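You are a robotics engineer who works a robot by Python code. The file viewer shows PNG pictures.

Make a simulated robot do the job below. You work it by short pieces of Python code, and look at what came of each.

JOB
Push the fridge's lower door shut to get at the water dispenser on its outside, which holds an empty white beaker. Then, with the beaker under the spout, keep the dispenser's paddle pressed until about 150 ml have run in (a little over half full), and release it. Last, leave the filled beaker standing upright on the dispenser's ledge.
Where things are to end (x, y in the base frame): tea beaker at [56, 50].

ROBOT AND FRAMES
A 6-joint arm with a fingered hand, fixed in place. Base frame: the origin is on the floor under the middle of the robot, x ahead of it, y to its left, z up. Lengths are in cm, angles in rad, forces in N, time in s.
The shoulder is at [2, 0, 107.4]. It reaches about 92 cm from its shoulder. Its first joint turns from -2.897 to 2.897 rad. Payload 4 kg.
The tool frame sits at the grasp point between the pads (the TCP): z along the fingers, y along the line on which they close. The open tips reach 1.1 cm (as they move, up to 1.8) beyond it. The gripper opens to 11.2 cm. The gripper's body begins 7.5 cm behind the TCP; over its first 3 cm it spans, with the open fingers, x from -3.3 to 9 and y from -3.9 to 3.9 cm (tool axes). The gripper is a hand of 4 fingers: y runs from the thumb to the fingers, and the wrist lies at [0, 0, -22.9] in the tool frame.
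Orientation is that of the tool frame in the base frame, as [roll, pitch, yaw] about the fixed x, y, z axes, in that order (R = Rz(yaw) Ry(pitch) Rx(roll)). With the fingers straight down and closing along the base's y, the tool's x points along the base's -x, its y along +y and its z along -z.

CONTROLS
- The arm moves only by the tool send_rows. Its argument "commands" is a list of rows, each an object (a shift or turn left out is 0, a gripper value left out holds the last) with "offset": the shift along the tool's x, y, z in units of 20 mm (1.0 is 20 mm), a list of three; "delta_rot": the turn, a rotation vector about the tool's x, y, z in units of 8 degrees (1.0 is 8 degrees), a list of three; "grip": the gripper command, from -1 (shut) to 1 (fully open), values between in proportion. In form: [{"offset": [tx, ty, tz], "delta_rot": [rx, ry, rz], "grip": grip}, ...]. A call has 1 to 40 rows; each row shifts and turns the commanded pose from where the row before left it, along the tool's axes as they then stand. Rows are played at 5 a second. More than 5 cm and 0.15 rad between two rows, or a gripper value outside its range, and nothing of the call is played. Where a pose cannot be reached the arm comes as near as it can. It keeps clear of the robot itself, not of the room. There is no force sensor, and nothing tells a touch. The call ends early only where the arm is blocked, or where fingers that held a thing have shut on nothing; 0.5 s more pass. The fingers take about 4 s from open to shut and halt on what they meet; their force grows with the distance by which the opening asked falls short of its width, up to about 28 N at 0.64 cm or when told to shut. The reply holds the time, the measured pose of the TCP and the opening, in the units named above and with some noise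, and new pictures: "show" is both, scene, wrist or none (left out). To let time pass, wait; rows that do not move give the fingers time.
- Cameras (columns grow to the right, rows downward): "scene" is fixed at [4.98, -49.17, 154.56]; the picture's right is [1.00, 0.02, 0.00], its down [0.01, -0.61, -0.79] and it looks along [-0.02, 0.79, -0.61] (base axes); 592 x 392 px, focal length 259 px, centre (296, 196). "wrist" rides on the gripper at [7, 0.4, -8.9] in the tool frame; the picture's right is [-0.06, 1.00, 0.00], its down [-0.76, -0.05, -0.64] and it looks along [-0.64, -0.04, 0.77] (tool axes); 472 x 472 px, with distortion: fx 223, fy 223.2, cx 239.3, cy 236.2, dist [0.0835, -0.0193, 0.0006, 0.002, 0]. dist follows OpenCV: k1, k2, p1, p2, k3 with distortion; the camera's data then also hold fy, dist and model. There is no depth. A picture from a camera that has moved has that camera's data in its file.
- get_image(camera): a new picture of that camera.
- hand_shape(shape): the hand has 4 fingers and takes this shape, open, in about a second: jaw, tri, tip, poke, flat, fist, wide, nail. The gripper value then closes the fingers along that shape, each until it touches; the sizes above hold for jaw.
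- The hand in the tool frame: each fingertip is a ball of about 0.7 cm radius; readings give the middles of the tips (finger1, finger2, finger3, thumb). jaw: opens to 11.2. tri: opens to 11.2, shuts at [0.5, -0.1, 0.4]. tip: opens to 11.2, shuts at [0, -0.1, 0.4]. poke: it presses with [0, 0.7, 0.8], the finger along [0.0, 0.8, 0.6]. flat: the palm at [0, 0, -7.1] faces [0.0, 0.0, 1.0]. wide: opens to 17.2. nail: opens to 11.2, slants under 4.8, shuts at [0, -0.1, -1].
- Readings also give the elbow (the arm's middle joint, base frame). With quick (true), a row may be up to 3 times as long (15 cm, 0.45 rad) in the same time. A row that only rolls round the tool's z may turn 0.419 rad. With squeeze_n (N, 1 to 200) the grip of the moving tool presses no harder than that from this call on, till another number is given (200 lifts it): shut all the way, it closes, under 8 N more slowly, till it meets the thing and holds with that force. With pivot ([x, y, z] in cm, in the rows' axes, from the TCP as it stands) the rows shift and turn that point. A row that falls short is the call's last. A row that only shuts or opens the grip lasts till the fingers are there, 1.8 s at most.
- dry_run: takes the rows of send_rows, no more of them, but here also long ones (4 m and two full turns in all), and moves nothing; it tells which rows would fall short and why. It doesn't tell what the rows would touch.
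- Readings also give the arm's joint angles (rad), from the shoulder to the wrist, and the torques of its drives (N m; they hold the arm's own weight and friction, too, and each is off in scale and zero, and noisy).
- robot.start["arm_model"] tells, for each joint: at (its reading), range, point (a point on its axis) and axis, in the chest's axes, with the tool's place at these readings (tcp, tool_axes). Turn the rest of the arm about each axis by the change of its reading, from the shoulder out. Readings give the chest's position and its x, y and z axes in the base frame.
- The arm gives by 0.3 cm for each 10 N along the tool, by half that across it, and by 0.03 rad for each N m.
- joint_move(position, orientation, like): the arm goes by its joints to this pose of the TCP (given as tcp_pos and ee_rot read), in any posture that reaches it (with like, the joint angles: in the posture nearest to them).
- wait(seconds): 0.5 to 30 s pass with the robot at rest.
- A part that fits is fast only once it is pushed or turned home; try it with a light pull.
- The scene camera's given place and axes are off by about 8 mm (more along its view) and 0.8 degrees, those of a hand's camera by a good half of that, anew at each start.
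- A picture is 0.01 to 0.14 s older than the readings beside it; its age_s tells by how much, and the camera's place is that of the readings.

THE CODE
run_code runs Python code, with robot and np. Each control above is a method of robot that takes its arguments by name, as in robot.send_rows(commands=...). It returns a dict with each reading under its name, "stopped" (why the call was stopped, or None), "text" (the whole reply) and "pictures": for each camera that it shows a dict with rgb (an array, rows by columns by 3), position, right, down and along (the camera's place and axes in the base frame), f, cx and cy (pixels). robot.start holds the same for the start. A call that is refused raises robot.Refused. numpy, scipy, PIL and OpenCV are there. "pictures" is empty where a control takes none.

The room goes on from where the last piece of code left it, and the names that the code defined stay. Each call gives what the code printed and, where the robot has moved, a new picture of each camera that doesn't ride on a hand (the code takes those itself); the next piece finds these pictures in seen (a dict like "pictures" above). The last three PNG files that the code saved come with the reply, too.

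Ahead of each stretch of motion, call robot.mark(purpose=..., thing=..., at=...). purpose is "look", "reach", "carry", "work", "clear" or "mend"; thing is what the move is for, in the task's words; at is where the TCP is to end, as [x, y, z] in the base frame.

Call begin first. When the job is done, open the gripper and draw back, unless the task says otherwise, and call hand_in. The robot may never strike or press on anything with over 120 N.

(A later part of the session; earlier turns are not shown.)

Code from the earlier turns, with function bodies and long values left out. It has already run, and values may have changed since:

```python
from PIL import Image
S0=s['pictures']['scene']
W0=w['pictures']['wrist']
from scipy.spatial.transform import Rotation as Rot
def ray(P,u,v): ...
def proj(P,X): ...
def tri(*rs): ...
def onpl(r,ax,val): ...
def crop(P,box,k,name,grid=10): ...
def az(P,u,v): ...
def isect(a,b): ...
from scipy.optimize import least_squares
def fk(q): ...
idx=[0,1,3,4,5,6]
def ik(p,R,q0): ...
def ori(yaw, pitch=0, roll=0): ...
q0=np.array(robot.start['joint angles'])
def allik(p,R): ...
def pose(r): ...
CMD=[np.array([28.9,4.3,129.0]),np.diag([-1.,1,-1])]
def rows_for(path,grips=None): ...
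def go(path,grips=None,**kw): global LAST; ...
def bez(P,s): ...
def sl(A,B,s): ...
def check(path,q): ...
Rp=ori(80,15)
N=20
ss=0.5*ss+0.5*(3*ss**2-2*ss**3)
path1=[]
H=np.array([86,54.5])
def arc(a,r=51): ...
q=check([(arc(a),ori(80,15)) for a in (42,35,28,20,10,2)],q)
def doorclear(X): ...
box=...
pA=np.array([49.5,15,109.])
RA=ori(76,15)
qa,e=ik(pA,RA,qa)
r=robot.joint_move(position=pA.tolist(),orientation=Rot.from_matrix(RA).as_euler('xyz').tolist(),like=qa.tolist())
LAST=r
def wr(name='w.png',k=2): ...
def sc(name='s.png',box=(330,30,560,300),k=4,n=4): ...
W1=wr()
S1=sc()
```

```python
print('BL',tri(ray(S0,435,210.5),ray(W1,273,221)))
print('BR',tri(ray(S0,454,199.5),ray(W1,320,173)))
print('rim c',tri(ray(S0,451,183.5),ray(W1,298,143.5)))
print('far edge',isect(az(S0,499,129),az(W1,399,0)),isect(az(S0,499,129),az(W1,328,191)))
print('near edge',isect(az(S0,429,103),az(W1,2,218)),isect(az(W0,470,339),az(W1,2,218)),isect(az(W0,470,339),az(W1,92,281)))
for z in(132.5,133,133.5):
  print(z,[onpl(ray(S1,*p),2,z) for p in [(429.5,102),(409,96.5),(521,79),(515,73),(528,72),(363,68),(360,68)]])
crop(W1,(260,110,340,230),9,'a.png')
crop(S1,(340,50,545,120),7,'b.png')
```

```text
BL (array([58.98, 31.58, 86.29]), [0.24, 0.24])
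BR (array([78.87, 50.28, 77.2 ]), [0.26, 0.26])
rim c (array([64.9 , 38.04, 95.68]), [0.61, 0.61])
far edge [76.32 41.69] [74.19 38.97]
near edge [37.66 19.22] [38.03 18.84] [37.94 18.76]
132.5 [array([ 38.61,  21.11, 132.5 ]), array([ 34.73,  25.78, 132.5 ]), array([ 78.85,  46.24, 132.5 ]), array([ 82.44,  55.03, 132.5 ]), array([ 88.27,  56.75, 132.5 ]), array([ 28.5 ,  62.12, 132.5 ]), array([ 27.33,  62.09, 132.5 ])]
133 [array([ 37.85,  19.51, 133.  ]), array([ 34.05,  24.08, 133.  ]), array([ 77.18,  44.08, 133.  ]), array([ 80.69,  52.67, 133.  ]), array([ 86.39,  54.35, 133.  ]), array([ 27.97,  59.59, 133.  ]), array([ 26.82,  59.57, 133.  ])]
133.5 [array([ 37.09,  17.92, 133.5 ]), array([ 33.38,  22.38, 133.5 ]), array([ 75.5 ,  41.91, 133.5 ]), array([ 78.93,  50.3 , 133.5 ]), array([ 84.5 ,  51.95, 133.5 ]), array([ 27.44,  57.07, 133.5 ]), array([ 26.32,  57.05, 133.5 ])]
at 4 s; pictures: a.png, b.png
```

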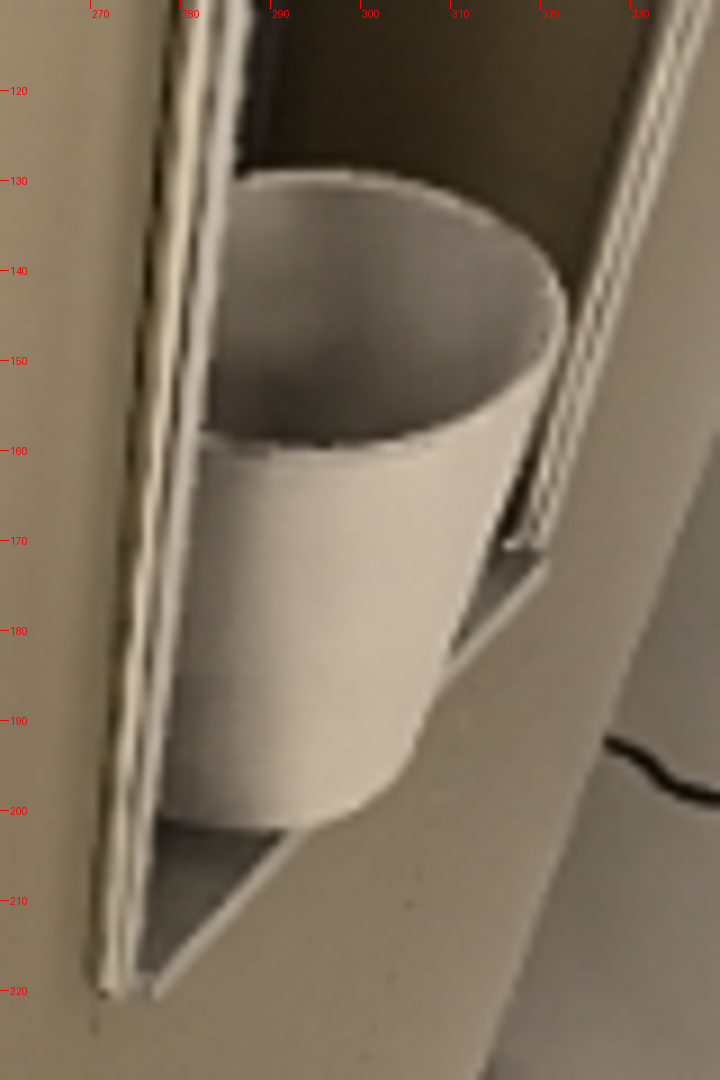

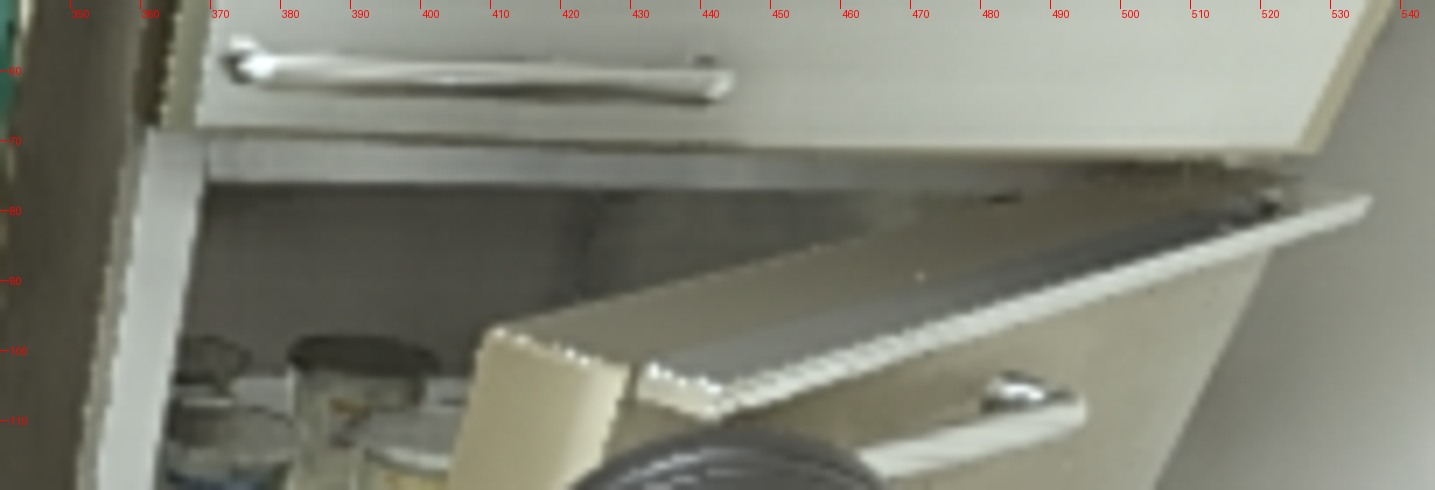

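```python
def resample(P,n,R0,R1,e0=0.5,e1=0.3):
    P=np.array(P);L=np.r_[0,np.cumsum(np.linalg.norm(np.diff(P,axis=0),axis=1))]
    t=np.linspace(0,1,n+1)[1:]
    s=(3*t**2-2*t**3)+e0*(t**3-2*t**2+t)+e1*(t**3-t**2)
    return [(np.array([np.interp(a*L[-1],L,P[:,k]) for k in range(3)]),sl(R0,R1,a)) for a in s]
def curve(ctrl,n,R1=None,**k):
    return resample([bez([CMD[0]]+list(ctrl),s) for s in np.linspace(0,1,200)],n,CMD[1],CMD[1] if R1 is None else R1,**k)
path=curve([(47.5,24,109),(39.5,33,109),(37.8,46,109)],32,ori(80,10),e0=0.7,e1=0.3)
q=check(path[::4],np.array(LAST['joint angles']))
robot.mark(purpose='work',thing="fridge's lower door",at=path[-1][0].tolist())
r=go(path);print(r['fingertips'])
W2=wr();S2=sc(box=(330,30,560,340))
```

```text
[ 49.32  15.75 109.  ] [ 0.32  0.7   1.99 -1.37  0.18  0.43] 0.0 step 0.8 0.003 wr [ 44.01  -5.71 114.88] cam [ 48.02  10.49 119.75]
[ 48.12  19.35 109.  ] [ 0.24  0.68  2.05 -1.34  0.1   0.4 ] 0.0 step 3.8 0.013 wr [ 42.97  -2.2  114.66] cam [ 46.84  13.98 119.7 ]
[ 46.22  23.61 109.  ] [ 0.14  0.66  2.13 -1.32  0.01  0.37] 0.0 step 4.7 0.016 wr [ 41.27   1.94 114.39] cam [ 44.96  18.09 119.63]
[ 43.93  28.21 109.  ] [ 0.03  0.64  2.2  -1.3  -0.11  0.34] 0.0 step 5.1 0.017 wr [ 39.2    6.42 114.09] cam [ 42.7   22.54 119.55]
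[ 41.69  32.93 109.  ] [-0.1   0.63  2.24 -1.28 -0.23  0.34] 0.0 step 5.2 0.018 wr [ 37.18  11.02 113.78] cam [ 40.5   27.11 119.47]
[ 39.86  37.5  109.  ] [-0.23  0.63  2.24 -1.25 -0.34  0.37] 0.0 step 4.9 0.017 wr [ 35.57  15.49 113.49] cam [ 38.71  31.53 119.39]
[ 38.65  41.54 109.  ] [-0.35  0.64  2.2  -1.21 -0.43  0.43] 0.0 step 4.2 0.014 wr [ 34.54  19.45 113.24] cam [ 37.52  35.45 119.33]
[ 38.01  44.61 109.  ] [-0.43  0.65  2.15 -1.16 -0.49  0.49] 0.0 step 3.1 0.011 wr [ 34.04  22.46 113.06] cam [ 36.9   38.43 119.28]
t 11.1 stopped None tcp [ 37.74  46.12 109.08] err [-0.06  0.12  0.08] [ 0.1   0.02 -0.1 ] open 0.0 tq [-0.06, -16.12, -0.26, -3.02, -1.34, -0.48, -0.04]
[[1.88, -3.23, -8.36], [0.07, -1.04, -7.51], [-1.85, -3.18, -8.64], [0.02, -0.75, -0.62]]
at 11 s; pictures: scene, w.png, s.png
```

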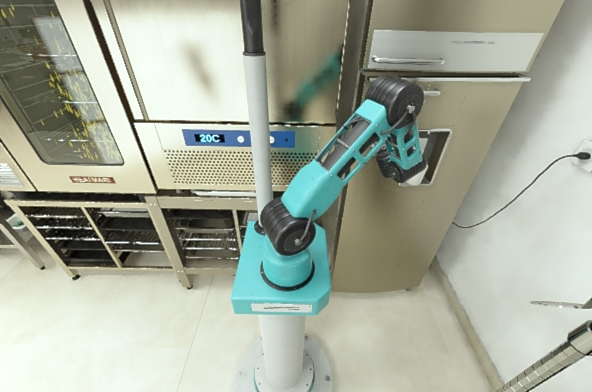

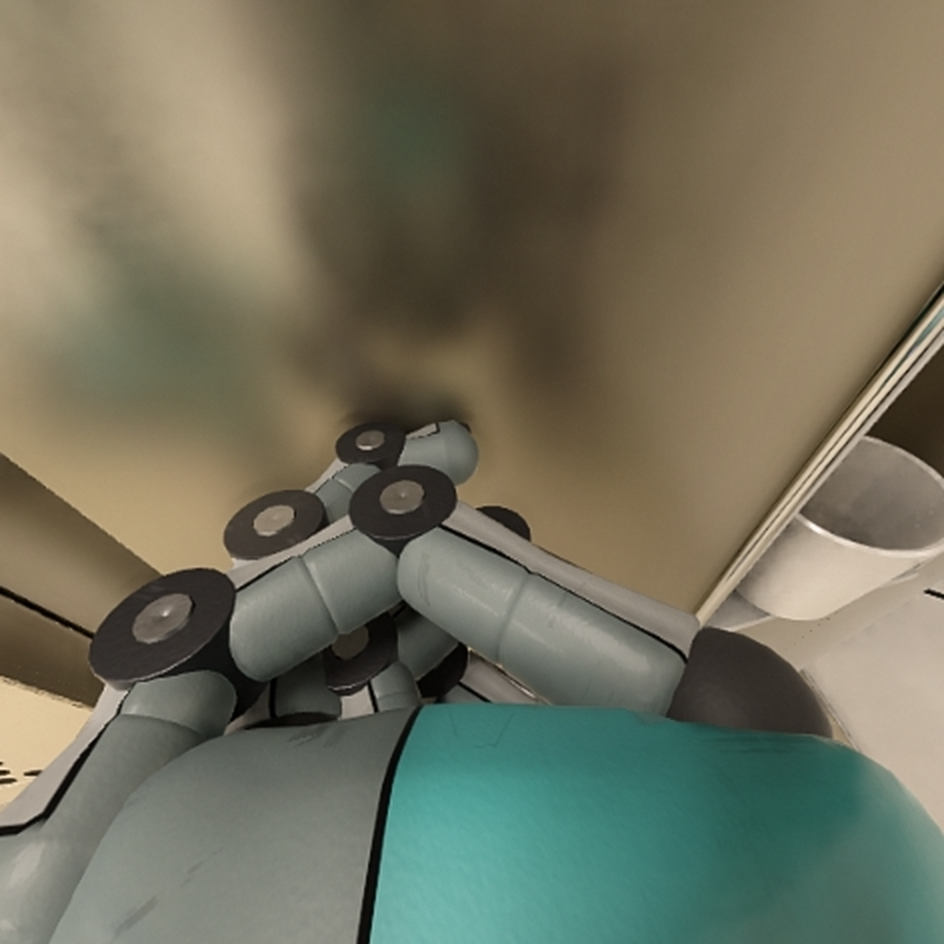

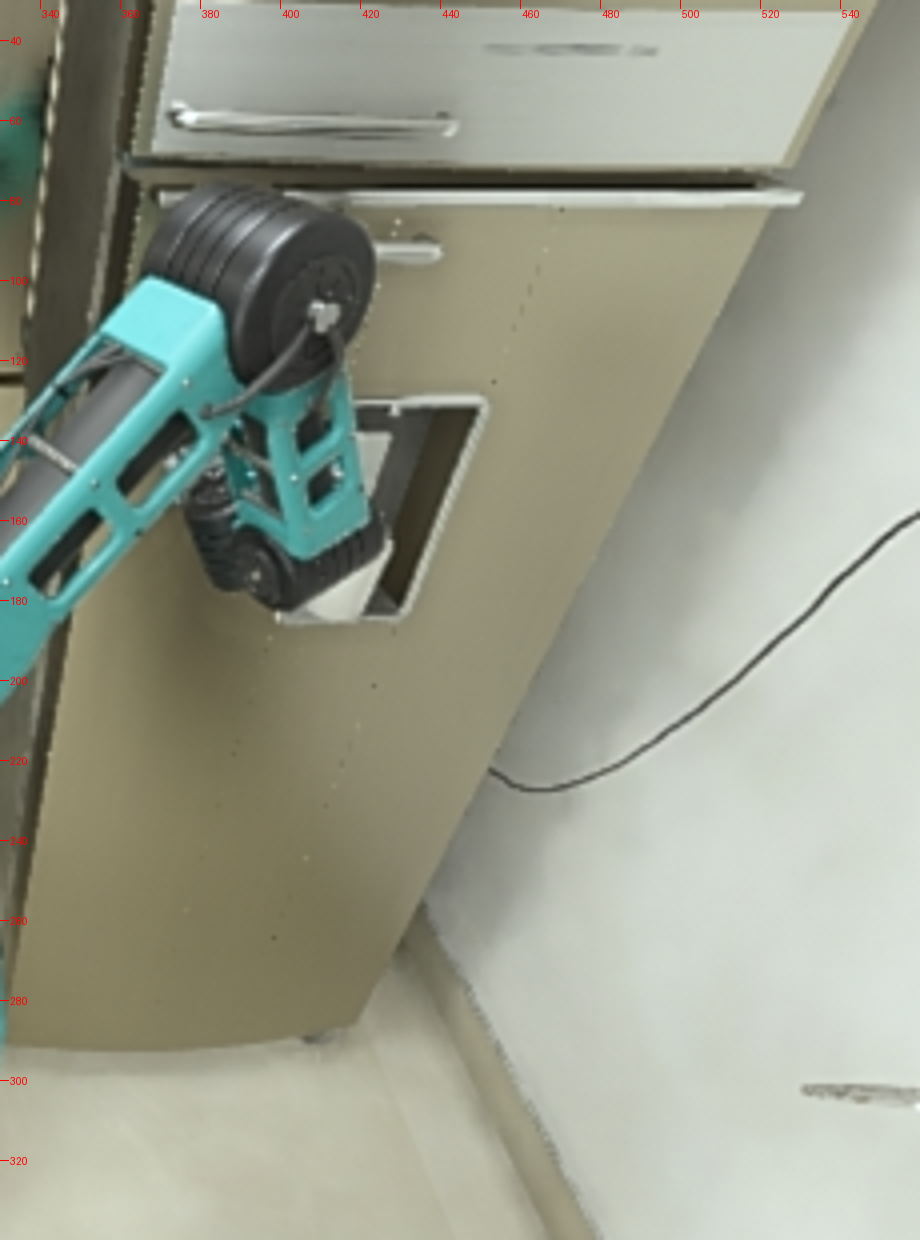

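```python
crop(S2,(340,45,390,115),14,'a.png')
crop(S2,(315,250,440,305),10,'b.png')
crop(S2,(490,45,545,100),14,'c.png')
for z in(3,6):
    print([onpl(ray(S2,*p),2,z) for p in [(329,290),(350,292),(370,292.5),(395,291),(419,286)]])
print('rail',[onpl(ray(S2,*p),2,132.5) for p in [(370,78.5),(530,79)]])
print('upper',[onpl(ray(S2,*p),2,134) for p in [(363,68),(528,71.5)]])
```

```text
[array([24.18, 47.87,  3.  ]), array([37.67, 46.75,  3.  ]), array([50.54, 46.7 ,  3.  ]), array([67.  , 48.16,  3.  ]), array([83.88, 52.24,  3.  ])]
[array([23.8 , 45.95,  6.  ]), array([37.02, 44.85,  6.  ]), array([49.64, 44.8 ,  6.  ]), array([65.77, 46.24,  6.  ]), array([82.32, 50.23,  6.  ])]
rail [array([ 27.92,  45.7 , 132.5 ]), array([ 81.9 ,  46.31, 132.5 ])]
upper [array([ 26.9 ,  54.55, 134.  ]), array([ 83.13,  50.32, 134.  ])]
at 11 s; pictures: a.png, b.png, c.png
```

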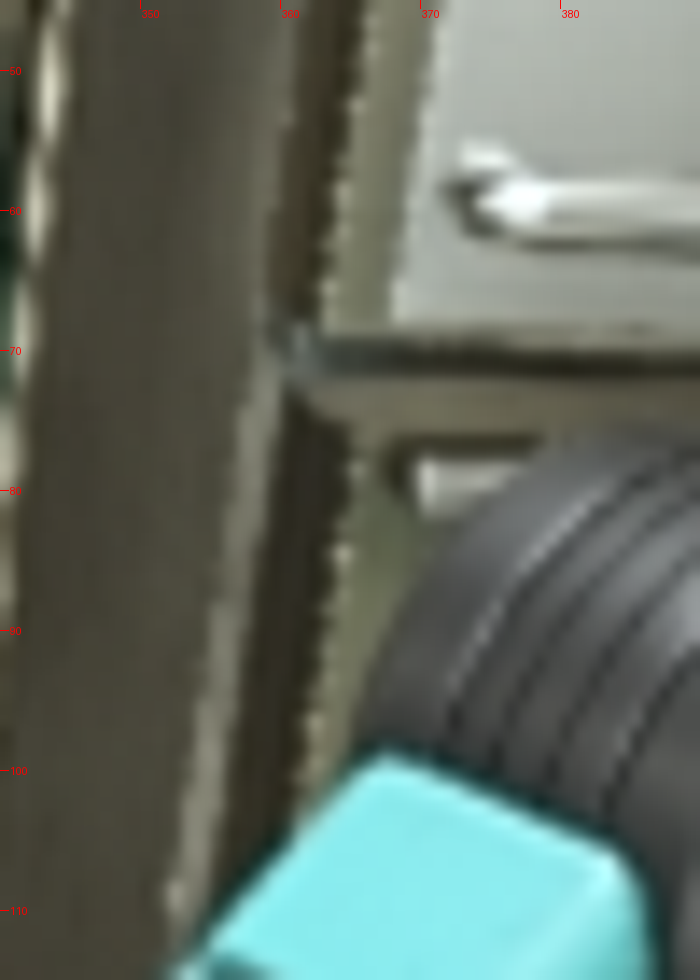

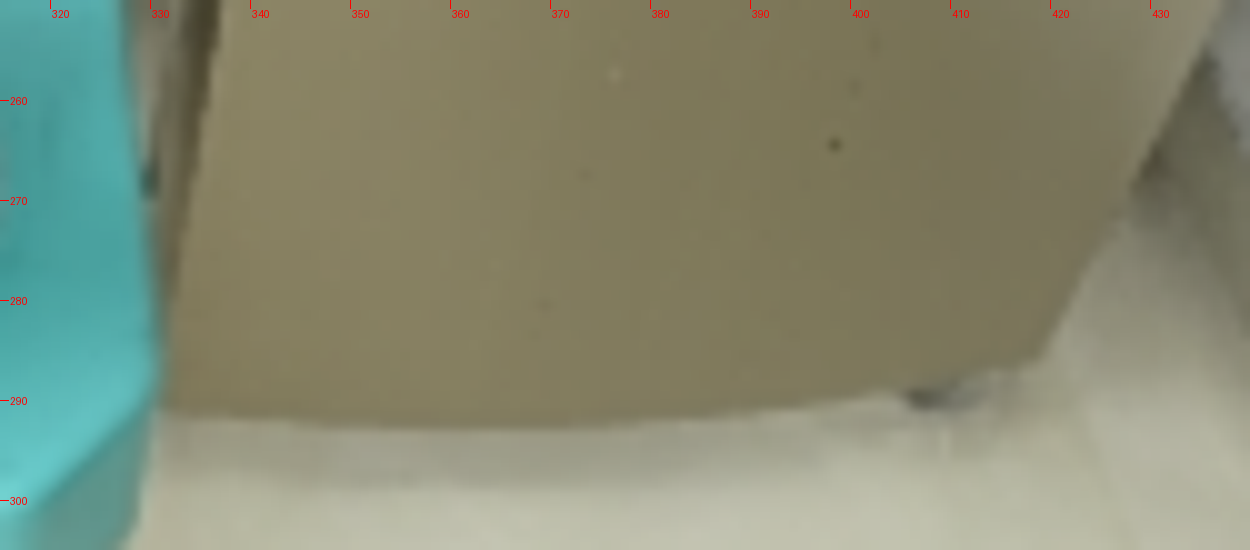

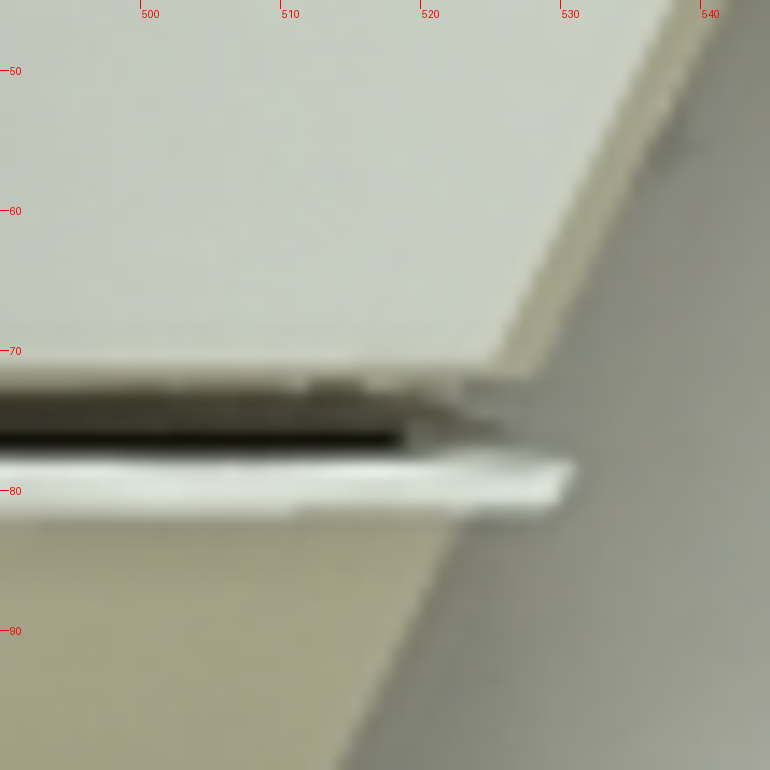

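```python
path=curve([(37.6,49.6,109)],9,e0=0.8,e1=0.5)
robot.mark(purpose='work',thing="fridge's lower door",at=path[-1][0].tolist())
r=go(path);print(r['fingertips'],r['joint angles'])
W3=wr();S3=sc(box=(330,30,560,340));crop(S3,(340,45,390,115),14,'a.png')
```

```text
t 13.4 stopped None tcp [ 37.6   49.6  108.98] err [ 0.    0.   -0.02] [ 0.1   0.02 -0.1 ] open 0.0 tq [-0.12, -16.58, -0.28, -3.54, -1.13, -0.56, 0.01]
[[1.88, -3.23, -8.36], [0.07, -0.95, -7.67], [-1.85, -3.18, -8.64], [-0.11, -0.74, -0.58]] [-0.553, 0.675, 0.0, 2.046, -1.045, -0.557, 0.642]
at 13 s; pictures: scene, w.png, s.png, a.png
```

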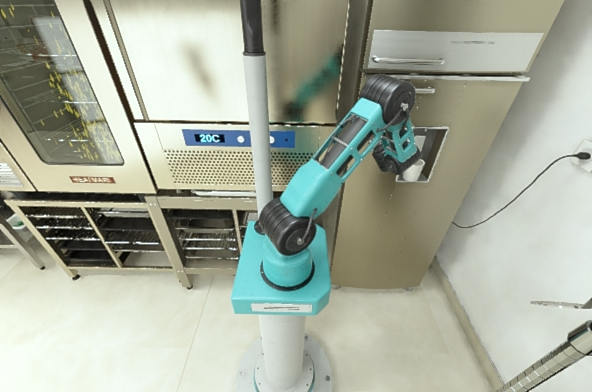

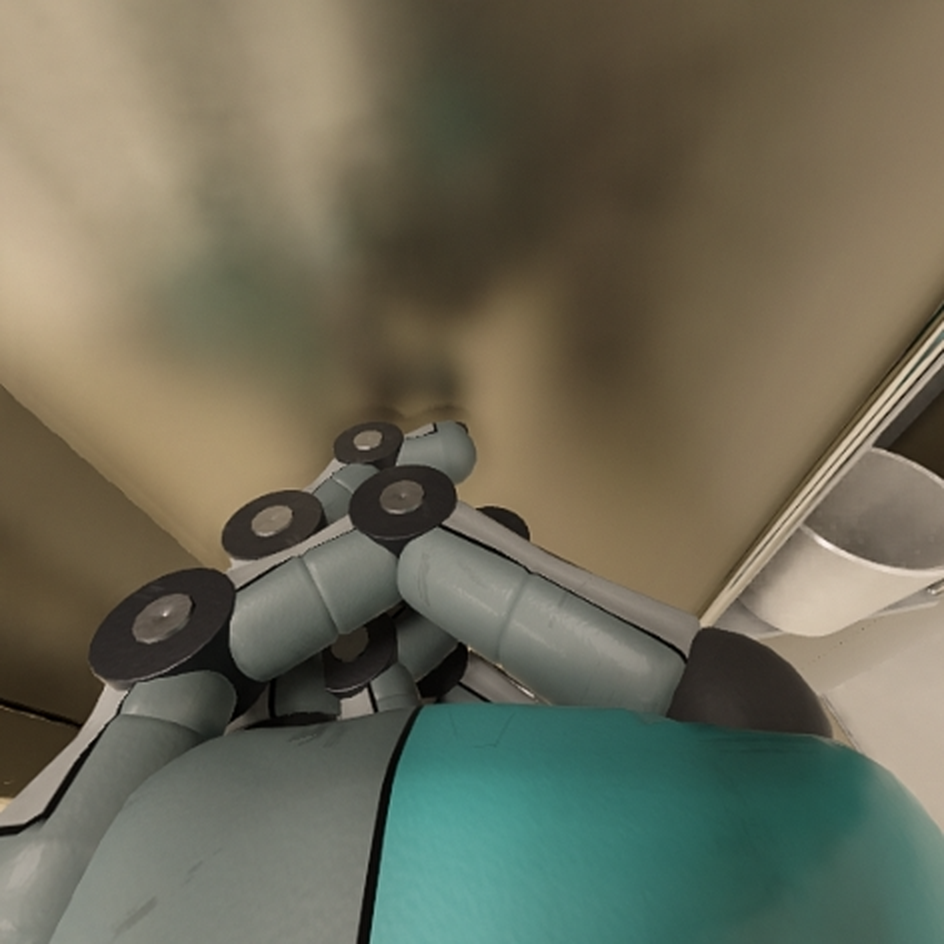

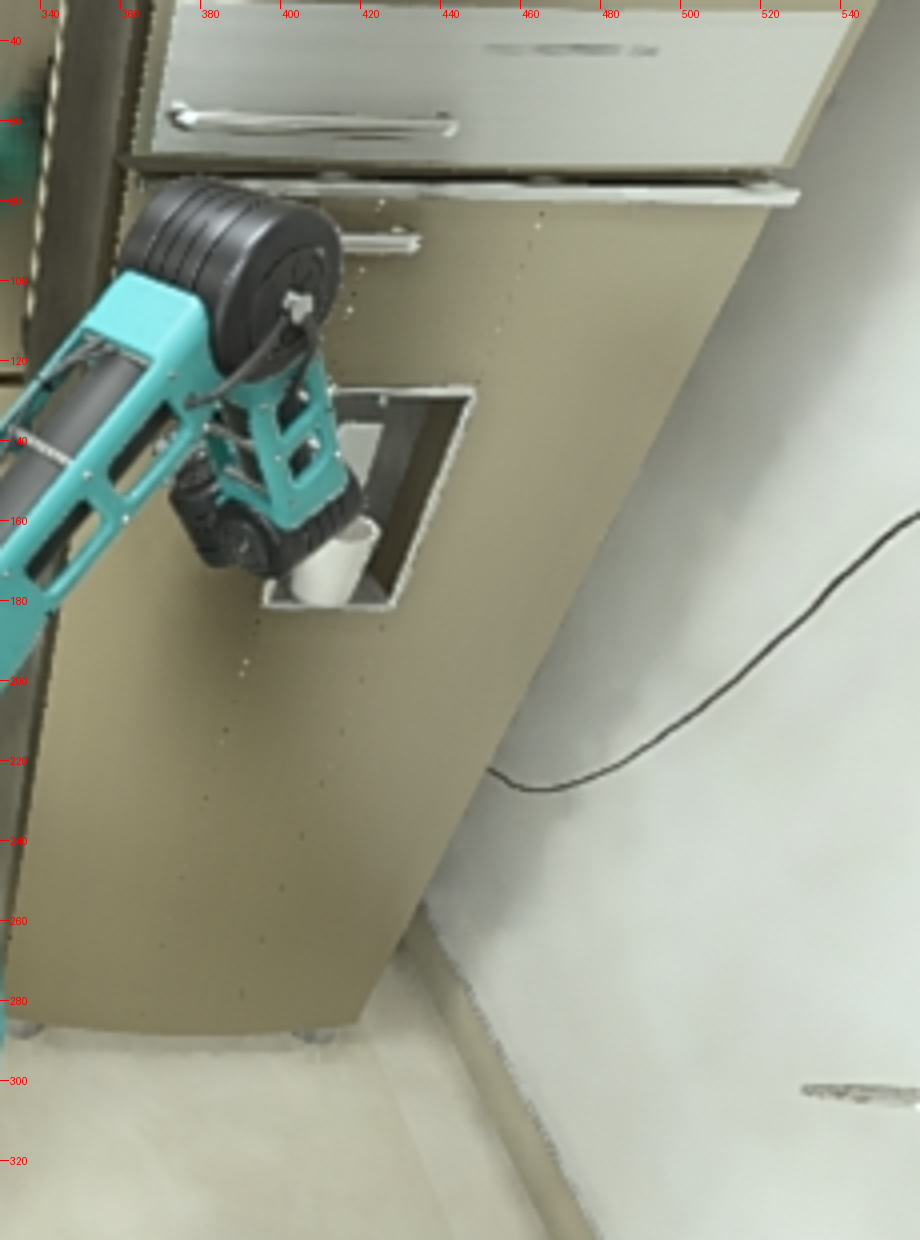

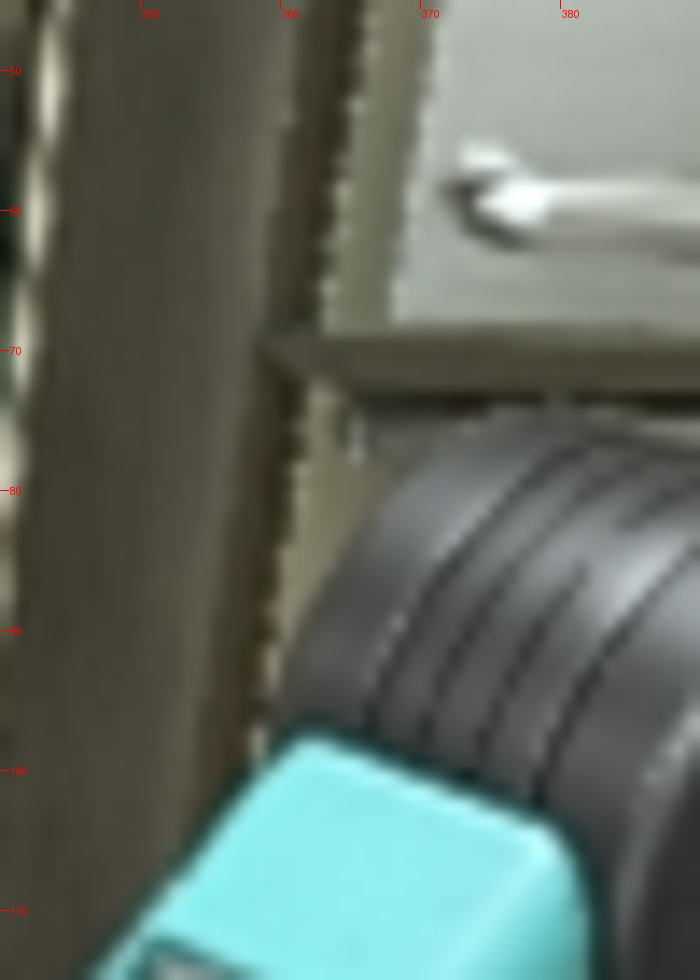

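```python
g=S3['rgb'].astype(float).mean(2)
E=[]
for v in list(range(10,66))+list(range(74,94)):
    u0=int(round(363-(v-67)*0.15));seg=g[v,u0-3:u0+4];d=np.clip(np.diff(seg),0,None)**2
    E.append((v,u0-3+1+(d*np.arange(6)).sum()/d.sum()))
E=np.array(E);c=np.polyfit(E[:56,0],E[:56,1],1);print(c,(E[56:,1]-np.polyval(c,E[56:,0])).mean())
crop(S3,(385,115,460,190),14,'a.png')
crop(W3,(330,140,472,330),6,'b.png')
print('left frame',isect(az(S3,395.5,181),az(W3,470,153)),isect(az(S3,395.5,181),az(W3,351,309)))
for y in(48,49):print([onpl(ray(S3,*p),1,y) for p in [(395.5,181.5),(428.5,182),(448.5,127),(425.7,130),(407,181.5)]])
```

```text
[ -0.16 373.3 ] 0.34817631121990755
left frame [47.96 49.61] [47.8  49.23]
[array([47.32, 48.  , 88.84]), array([62.  , 48.  , 88.81]), array([ 61.71,  48.  , 114.59]), array([ 53.36,  48.  , 113.28]), array([52.42, 48.  , 88.92])]
[array([47.76, 49.  , 88.16]), array([62.59, 49.  , 88.13]), array([ 62.3 ,  49.  , 114.18]), array([ 53.86,  49.  , 112.86]), array([52.91, 49.  , 88.25])]
at 13 s; pictures: a.png, b.png
```

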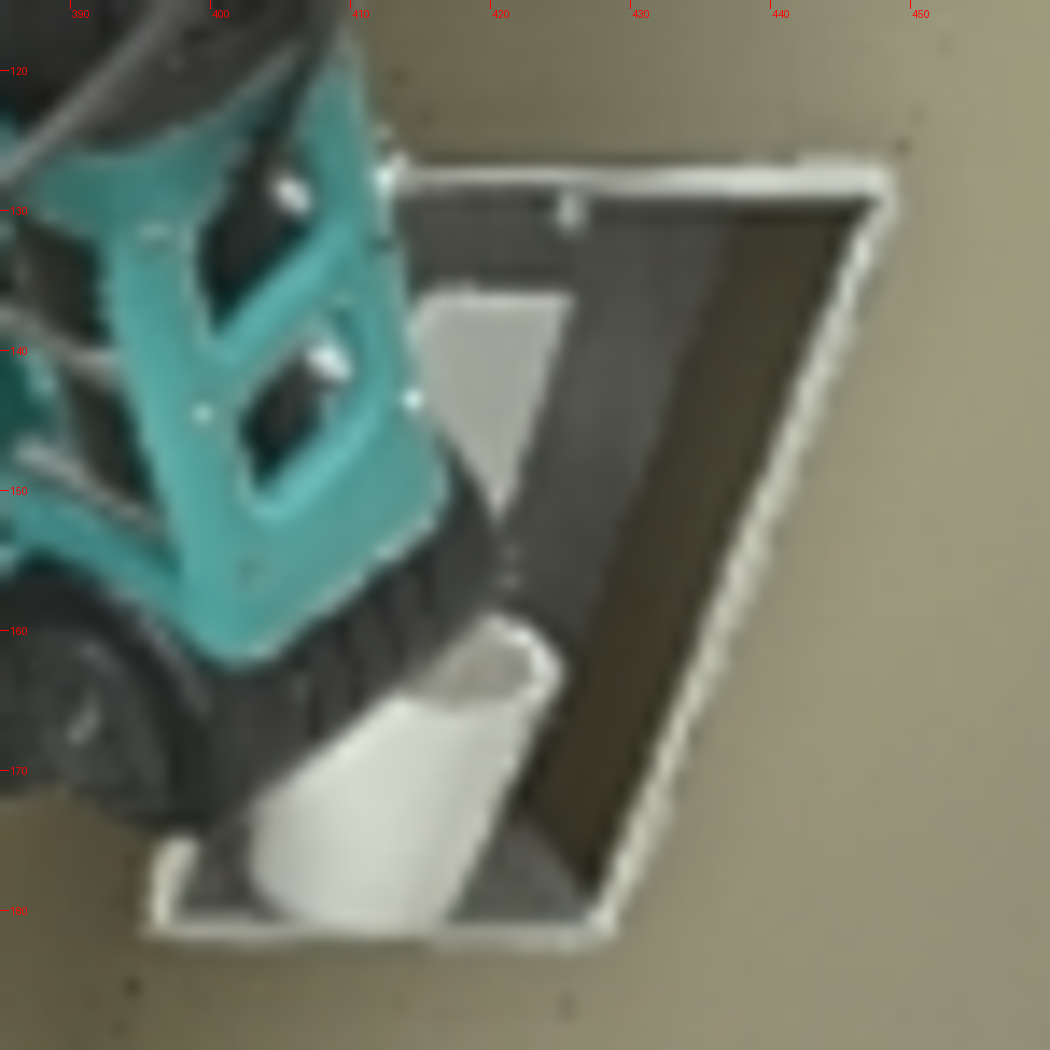

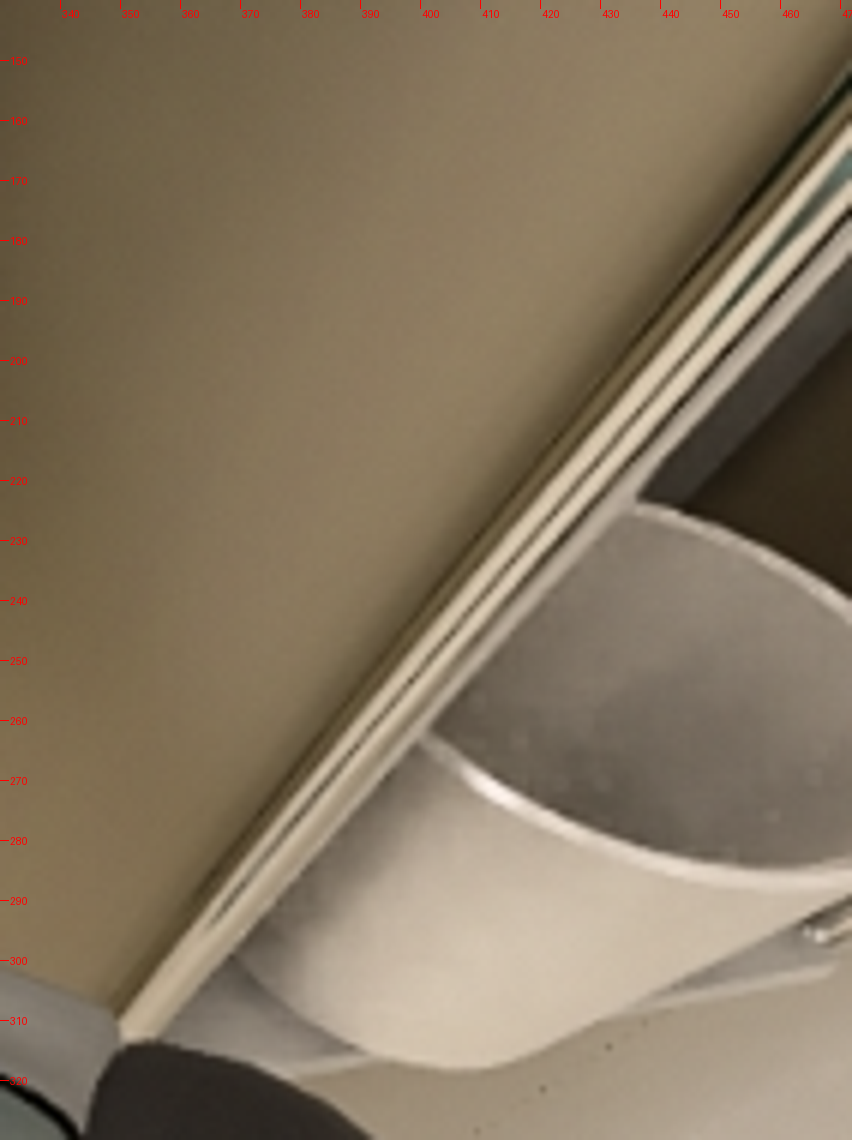

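```python
path=curve([(37.3,42,108.5),(43,37,106),(51,38,104.5)],13,ori(80,0),e0=0.5,e1=0.4)
q=check(path[::3],np.array(LAST['joint angles']))
robot.mark(purpose='reach',thing="beaker in the water dispenser",at=path[-1][0].tolist())
r=go(path)
W4=wr();S4=sc(box=(330,30,560,340));crop(W4,(170,0,350,260),5,'a.png')
```

```text
[ 37.6   48.61 108.92] [-0.53  0.68  2.07 -1.09 -0.55  0.59] 0.0 step 1.0 0.008 wr [ 33.68  26.39 112.71] cam [ 36.48  42.3  119.12]
[ 38.61  44.05 108.21] [-0.4   0.72  2.16 -1.27 -0.51  0.38] 0.0 step 4.7 0.039 wr [ 34.67  21.71 111.11] cam [ 37.43  37.36 118.15]
[ 42.39  39.68 106.7 ] [-0.25  0.83  2.11 -1.4  -0.4   0.26] 0.0 step 6.0 0.05 wr [ 38.43  17.22 108.46] cam [ 41.12  32.5  116.29]
[ 47.53  37.95 105.24] [-0.18  0.94  1.92 -1.44 -0.33  0.31] 0.0 step 5.6 0.047 wr [ 43.56  15.43 105.92] cam [ 46.18  30.33 114.47]
[ 51.   38.  104.5] [-0.17  1.01  1.75 -1.44 -0.32  0.4 ] 0.0 step 3.6 0.03 wr [ 47.03  15.48 104.5 ] cam [ 49.61  30.12 113.5 ]
t 16.5 stopped None tcp [ 50.96  38.12 104.53] err [-0.04  0.12  0.03] [-0.07  0.27 -0.1 ] open 0.0 tq [-0.36, -20.7, -0.24, -2.71, -1.41, -0.42, -0.05]
at 17 s; pictures: scene, w.png, s.png, a.png
```

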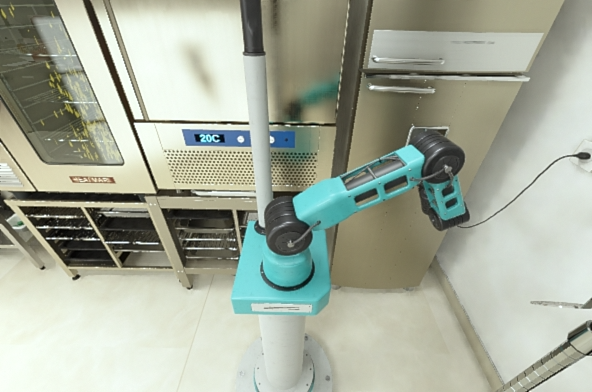

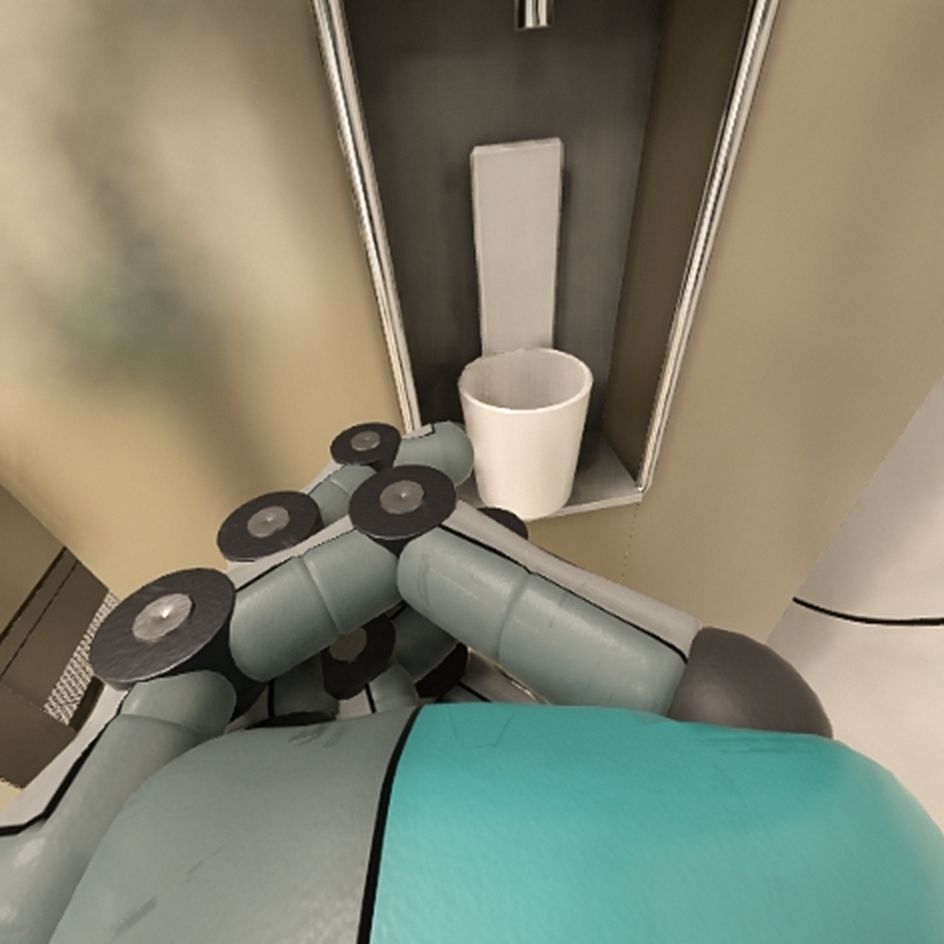

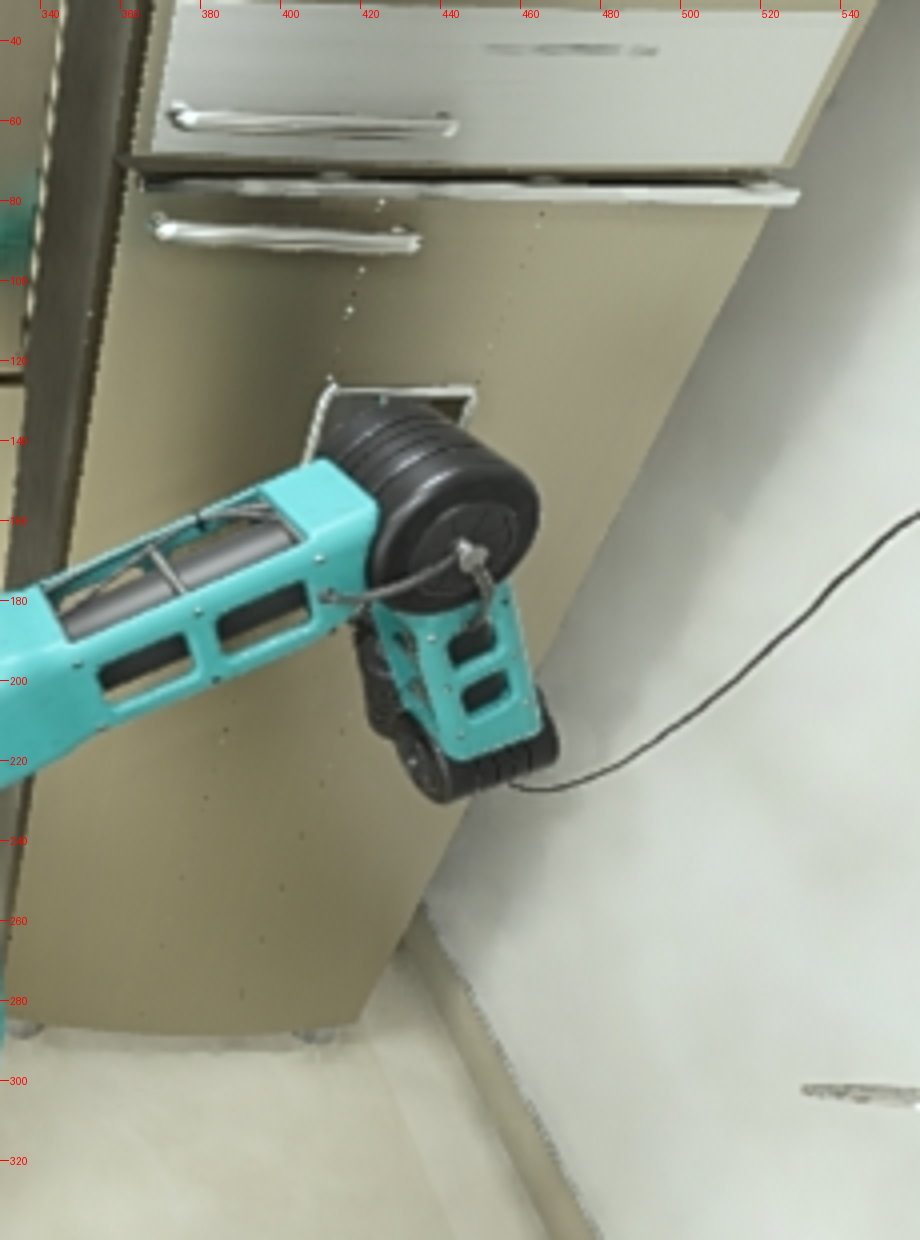

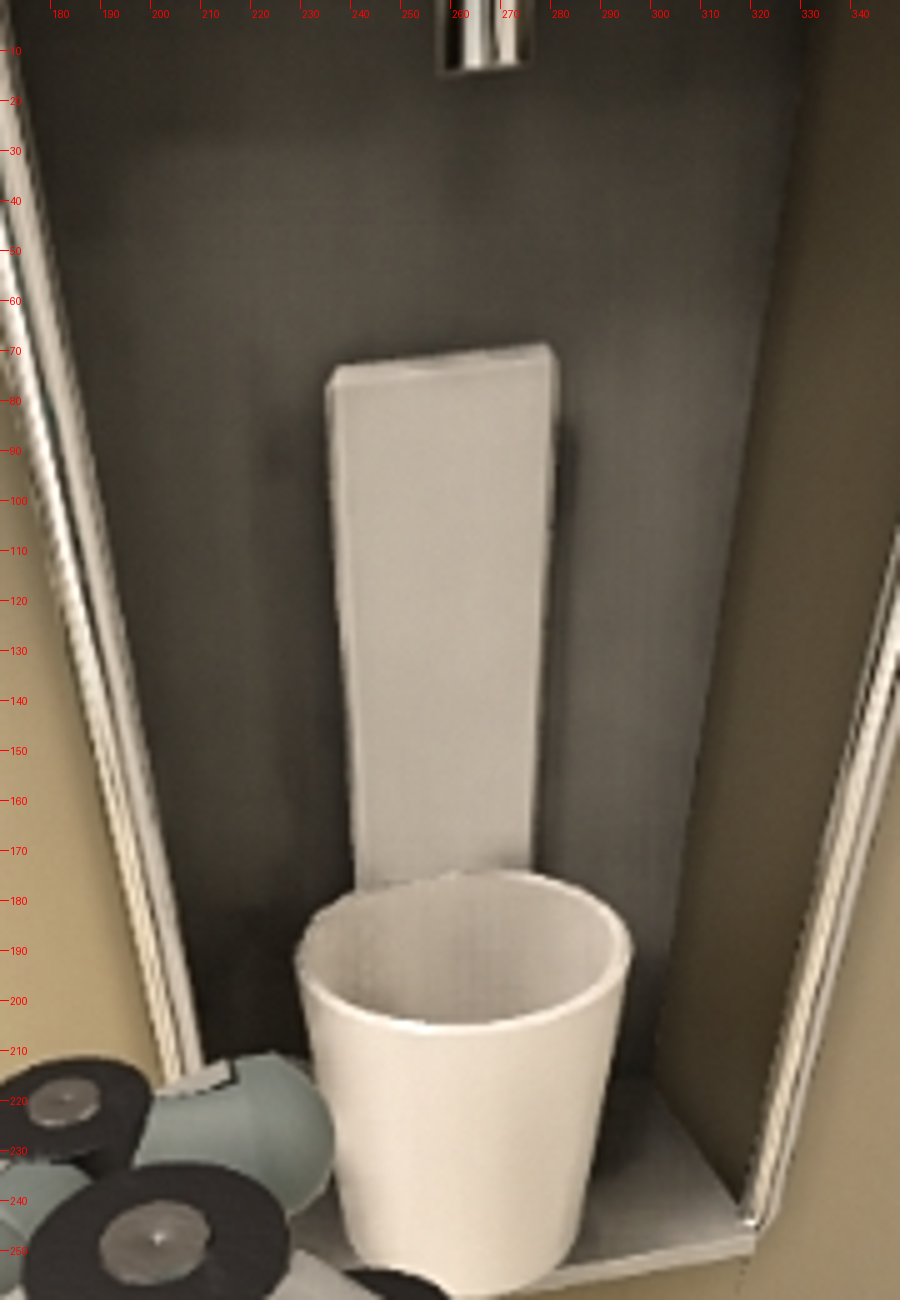

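```python
def fitcirc(obs,x0):
    rs=[ray(P,*p) for P,pts in obs for p in pts]
    def f(x):
        return [np.linalg.norm(onpl(r,2,x[2])[:2]-x[:2])-x[3] for r in rs]
    s=least_squares(f,x0);return s.x,s.fun
rim4=[(229,192),(233,183.5),(241,178),(262,174.3),(276,174.2),(290,180),(296.3,189),(292,198),(278,204.7),(260,206.8),(243,204.3),(233,199)]
rim3=[(436.5,223.5),(455,230),(472,239.5),(400,263.5),(413,274),(430,282),(447,286.3),(465,287.5)]
print(fitcirc([(W4,rim4),(W3,rim3)],[55,51,97,3.5]))
print(fitcirc([(W4,[(240,248),(247,255),(262,259.5),(275,257),(284,249)]),(W3,[(369,299),(378,308),(392,315.5),(408,318),(416,316.5)])],[55,51,88,3.5]))
X,e=tri(ray(W4,321,247),ray(W3,468,300.5));print('ledge FR',X,e)
print('back corner',onpl(ray(W4,300.5,215),2,X[2]))
print('spout',tri(ray(W4,267,14),ray(S3,425.5,131.3)))
print('paddle TR',tri(ray(W4,281,70),ray(S3,426,136)))
print('paddle TL',tri(ray(W4,236,74),ray(S3,414.5,136)))
print('ledge FR s',tri(ray(W4,321,247),ray(S3,428.5,181.5)))
print('left inner',isect(az(W4,210,212),az(W3,400,262)),isect(az(W4,173,5),az(W3,471,182)))
for y in (50,52,54,56):
    print(y,[onpl(ray(W4,*p),1,y) for p in [(267,14),(235,77),(281.5,72),(241,177),(276.5,174)]])
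g=S4['rgb'].astype(float).mean(2)
E=[]
for v in list(range(10,66))+list(range(74,150)):
    u0=int(round(373.3-0.158*v));seg=g[v,u0-3:u0+3];d=np.clip(np.diff(seg),0,None)**2
    E.append((v,u0-3+1+(d*np.arange(5)).sum()/d.sum()))
E=np.array(E);c1=np.polyfit(E[:56,0],E[:56,1],1);c2=np.polyfit(E[56:,0],E[56:,1],1);print(c1*100,c2*100,np.polyval(c2-c1,70))
```

```text
(array([55.77, 51.8 , 98.98,  3.83]), array([ 0.03,  0.  ,  0.09, -0.11,  0.15, -0.05, -0.03,  0.04,  0.05,
        0.04,  0.06,  0.05, -0.07, -0.04,  0.05, -0.11, -0.02, -0.02,
       -0.06, -0.05]))
(array([55.75, 51.73, 90.61,  3.14]), array([ 0.08, -0.01,  0.05,  0.03, -0.02, -0.05, -0.03, -0.03, -0.03,
        0.01]))
ledge FR [63.19 49.38 90.22] [0.03, 0.03]
back corner [63.47 57.15 90.22]
spout (array([ 54.78,  49.38, 112.34]), [0.64, 0.64])
paddle TR (array([ 56.74,  51.79, 109.26]), [0.59, 0.59])
paddle TL (array([ 53.03,  53.49, 108.84]), [0.97, 0.97])
ledge FR s (array([66.66, 55.34, 84.09]), [0.39, 0.39])
left inner [49.42 49.6 ] [49.53 49.7 ]
50 [array([ 55.55,  50.  , 112.65]), array([ 53.14,  50.  , 109.58]), array([ 56.77,  50.  , 109.55]), array([ 53.1 ,  50.  , 101.61]), array([ 56.8 ,  50.  , 101.36])]
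52 [array([ 56.09,  52.  , 112.75]), array([ 53.45,  52.  , 109.39]), array([ 57.43,  52.  , 109.35]), array([ 53.41,  52.  , 100.66]), array([ 57.46,  52.  , 100.38])]
54 [array([ 56.63,  54.  , 112.86]), array([ 53.76,  54.  , 109.2 ]), array([ 58.09,  54.  , 109.16]), array([53.72, 54.  , 99.7 ]), array([58.12, 54.  , 99.41])]
56 [array([ 57.18,  56.  , 112.96]), array([ 54.07,  56.  , 109.01]), array([ 58.75,  56.  , 108.97]), array([54.03, 56.  , 98.75]), array([58.78, 56.  , 98.43])]
[  -15.8  37330.74] [  -15.36 37309.98] 0.09654940846806681
at 17 s; pictures: none, as the robot has not moved
```

```python
RG=ori(90,15)
path=curve([(54,39,102),(55.8,41,98.5),(55.85,45,96.8)],10,RG,e0=0.5,e1=0.3)
q=check(path[::3],np.array(LAST['joint angles']));q=check([(np.array([55.8,53,95.7]),RG)],q)
robot.mark(purpose='reach',thing="beaker",at=path[-1][0].tolist())
r=robot.hand_shape(shape='jaw');print(r['opening'],r['fingertips'])
r=go(path,[0.58]*10);print(r['fingertips'])
W5=wr();crop(W5,(120,0,360,300),4,'a.png')
```

```text
[ 51.58  38.21 103.99] [-0.17  1.02  1.71 -1.42 -0.3   0.43] 0.0 step 0.8 0.021 wr [ 47.87  15.65 104.39] cam [ 50.29  30.47 113.13]
[ 53.97  39.73 101.22] [-0.19  1.08  1.51 -1.33 -0.19  0.58] 0.0 step 4.0 0.104 wr [ 51.56  17.11 103.59] cam [ 53.18  32.74 111.  ]
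[55.57 42.63 98.16] [-0.24  1.16  1.29 -1.24 -0.08  0.73] 0.0 step 4.5 0.118 wr [ 54.66  20.24 102.76] cam [ 55.28  36.6  108.59]
[55.85 45.   96.8 ] [-0.28  1.2   1.15 -1.19 -0.    0.82] 0.0 step 2.8 0.072 wr [ 55.85  22.91 102.72] cam [ 55.85  39.6  107.56]
[55.8 53.  95.7] [-0.41  1.31  0.89 -1.09 -0.02  1.  ] 0.0 step 18.0 0.314 wr [ 55.8   30.91 101.62] cam [ 55.8   47.6  106.46]
11.11 [[1.94, 4.69, 0.87], [-0.09, 5.24, 1.01], [-1.85, 4.62, 0.99], [-0.01, -6.83, 0.14]]
t 19.8 stopped None tcp [55.97 45.05 96.79] err [ 0.12  0.05 -0.01] [-0.11  0.11 -0.14] open 8.74 tq [0.05, -23.75, -0.27, -4.41, -1.0, -0.65, -0.09]
[[1.88, 5.15, 0.4], [-0.03, 5.11, 0.34], [-1.97, 5.07, 0.48], [0.01, -5.31, 0.32]]
at 20 s; pictures: scene, w.png, a.png
```

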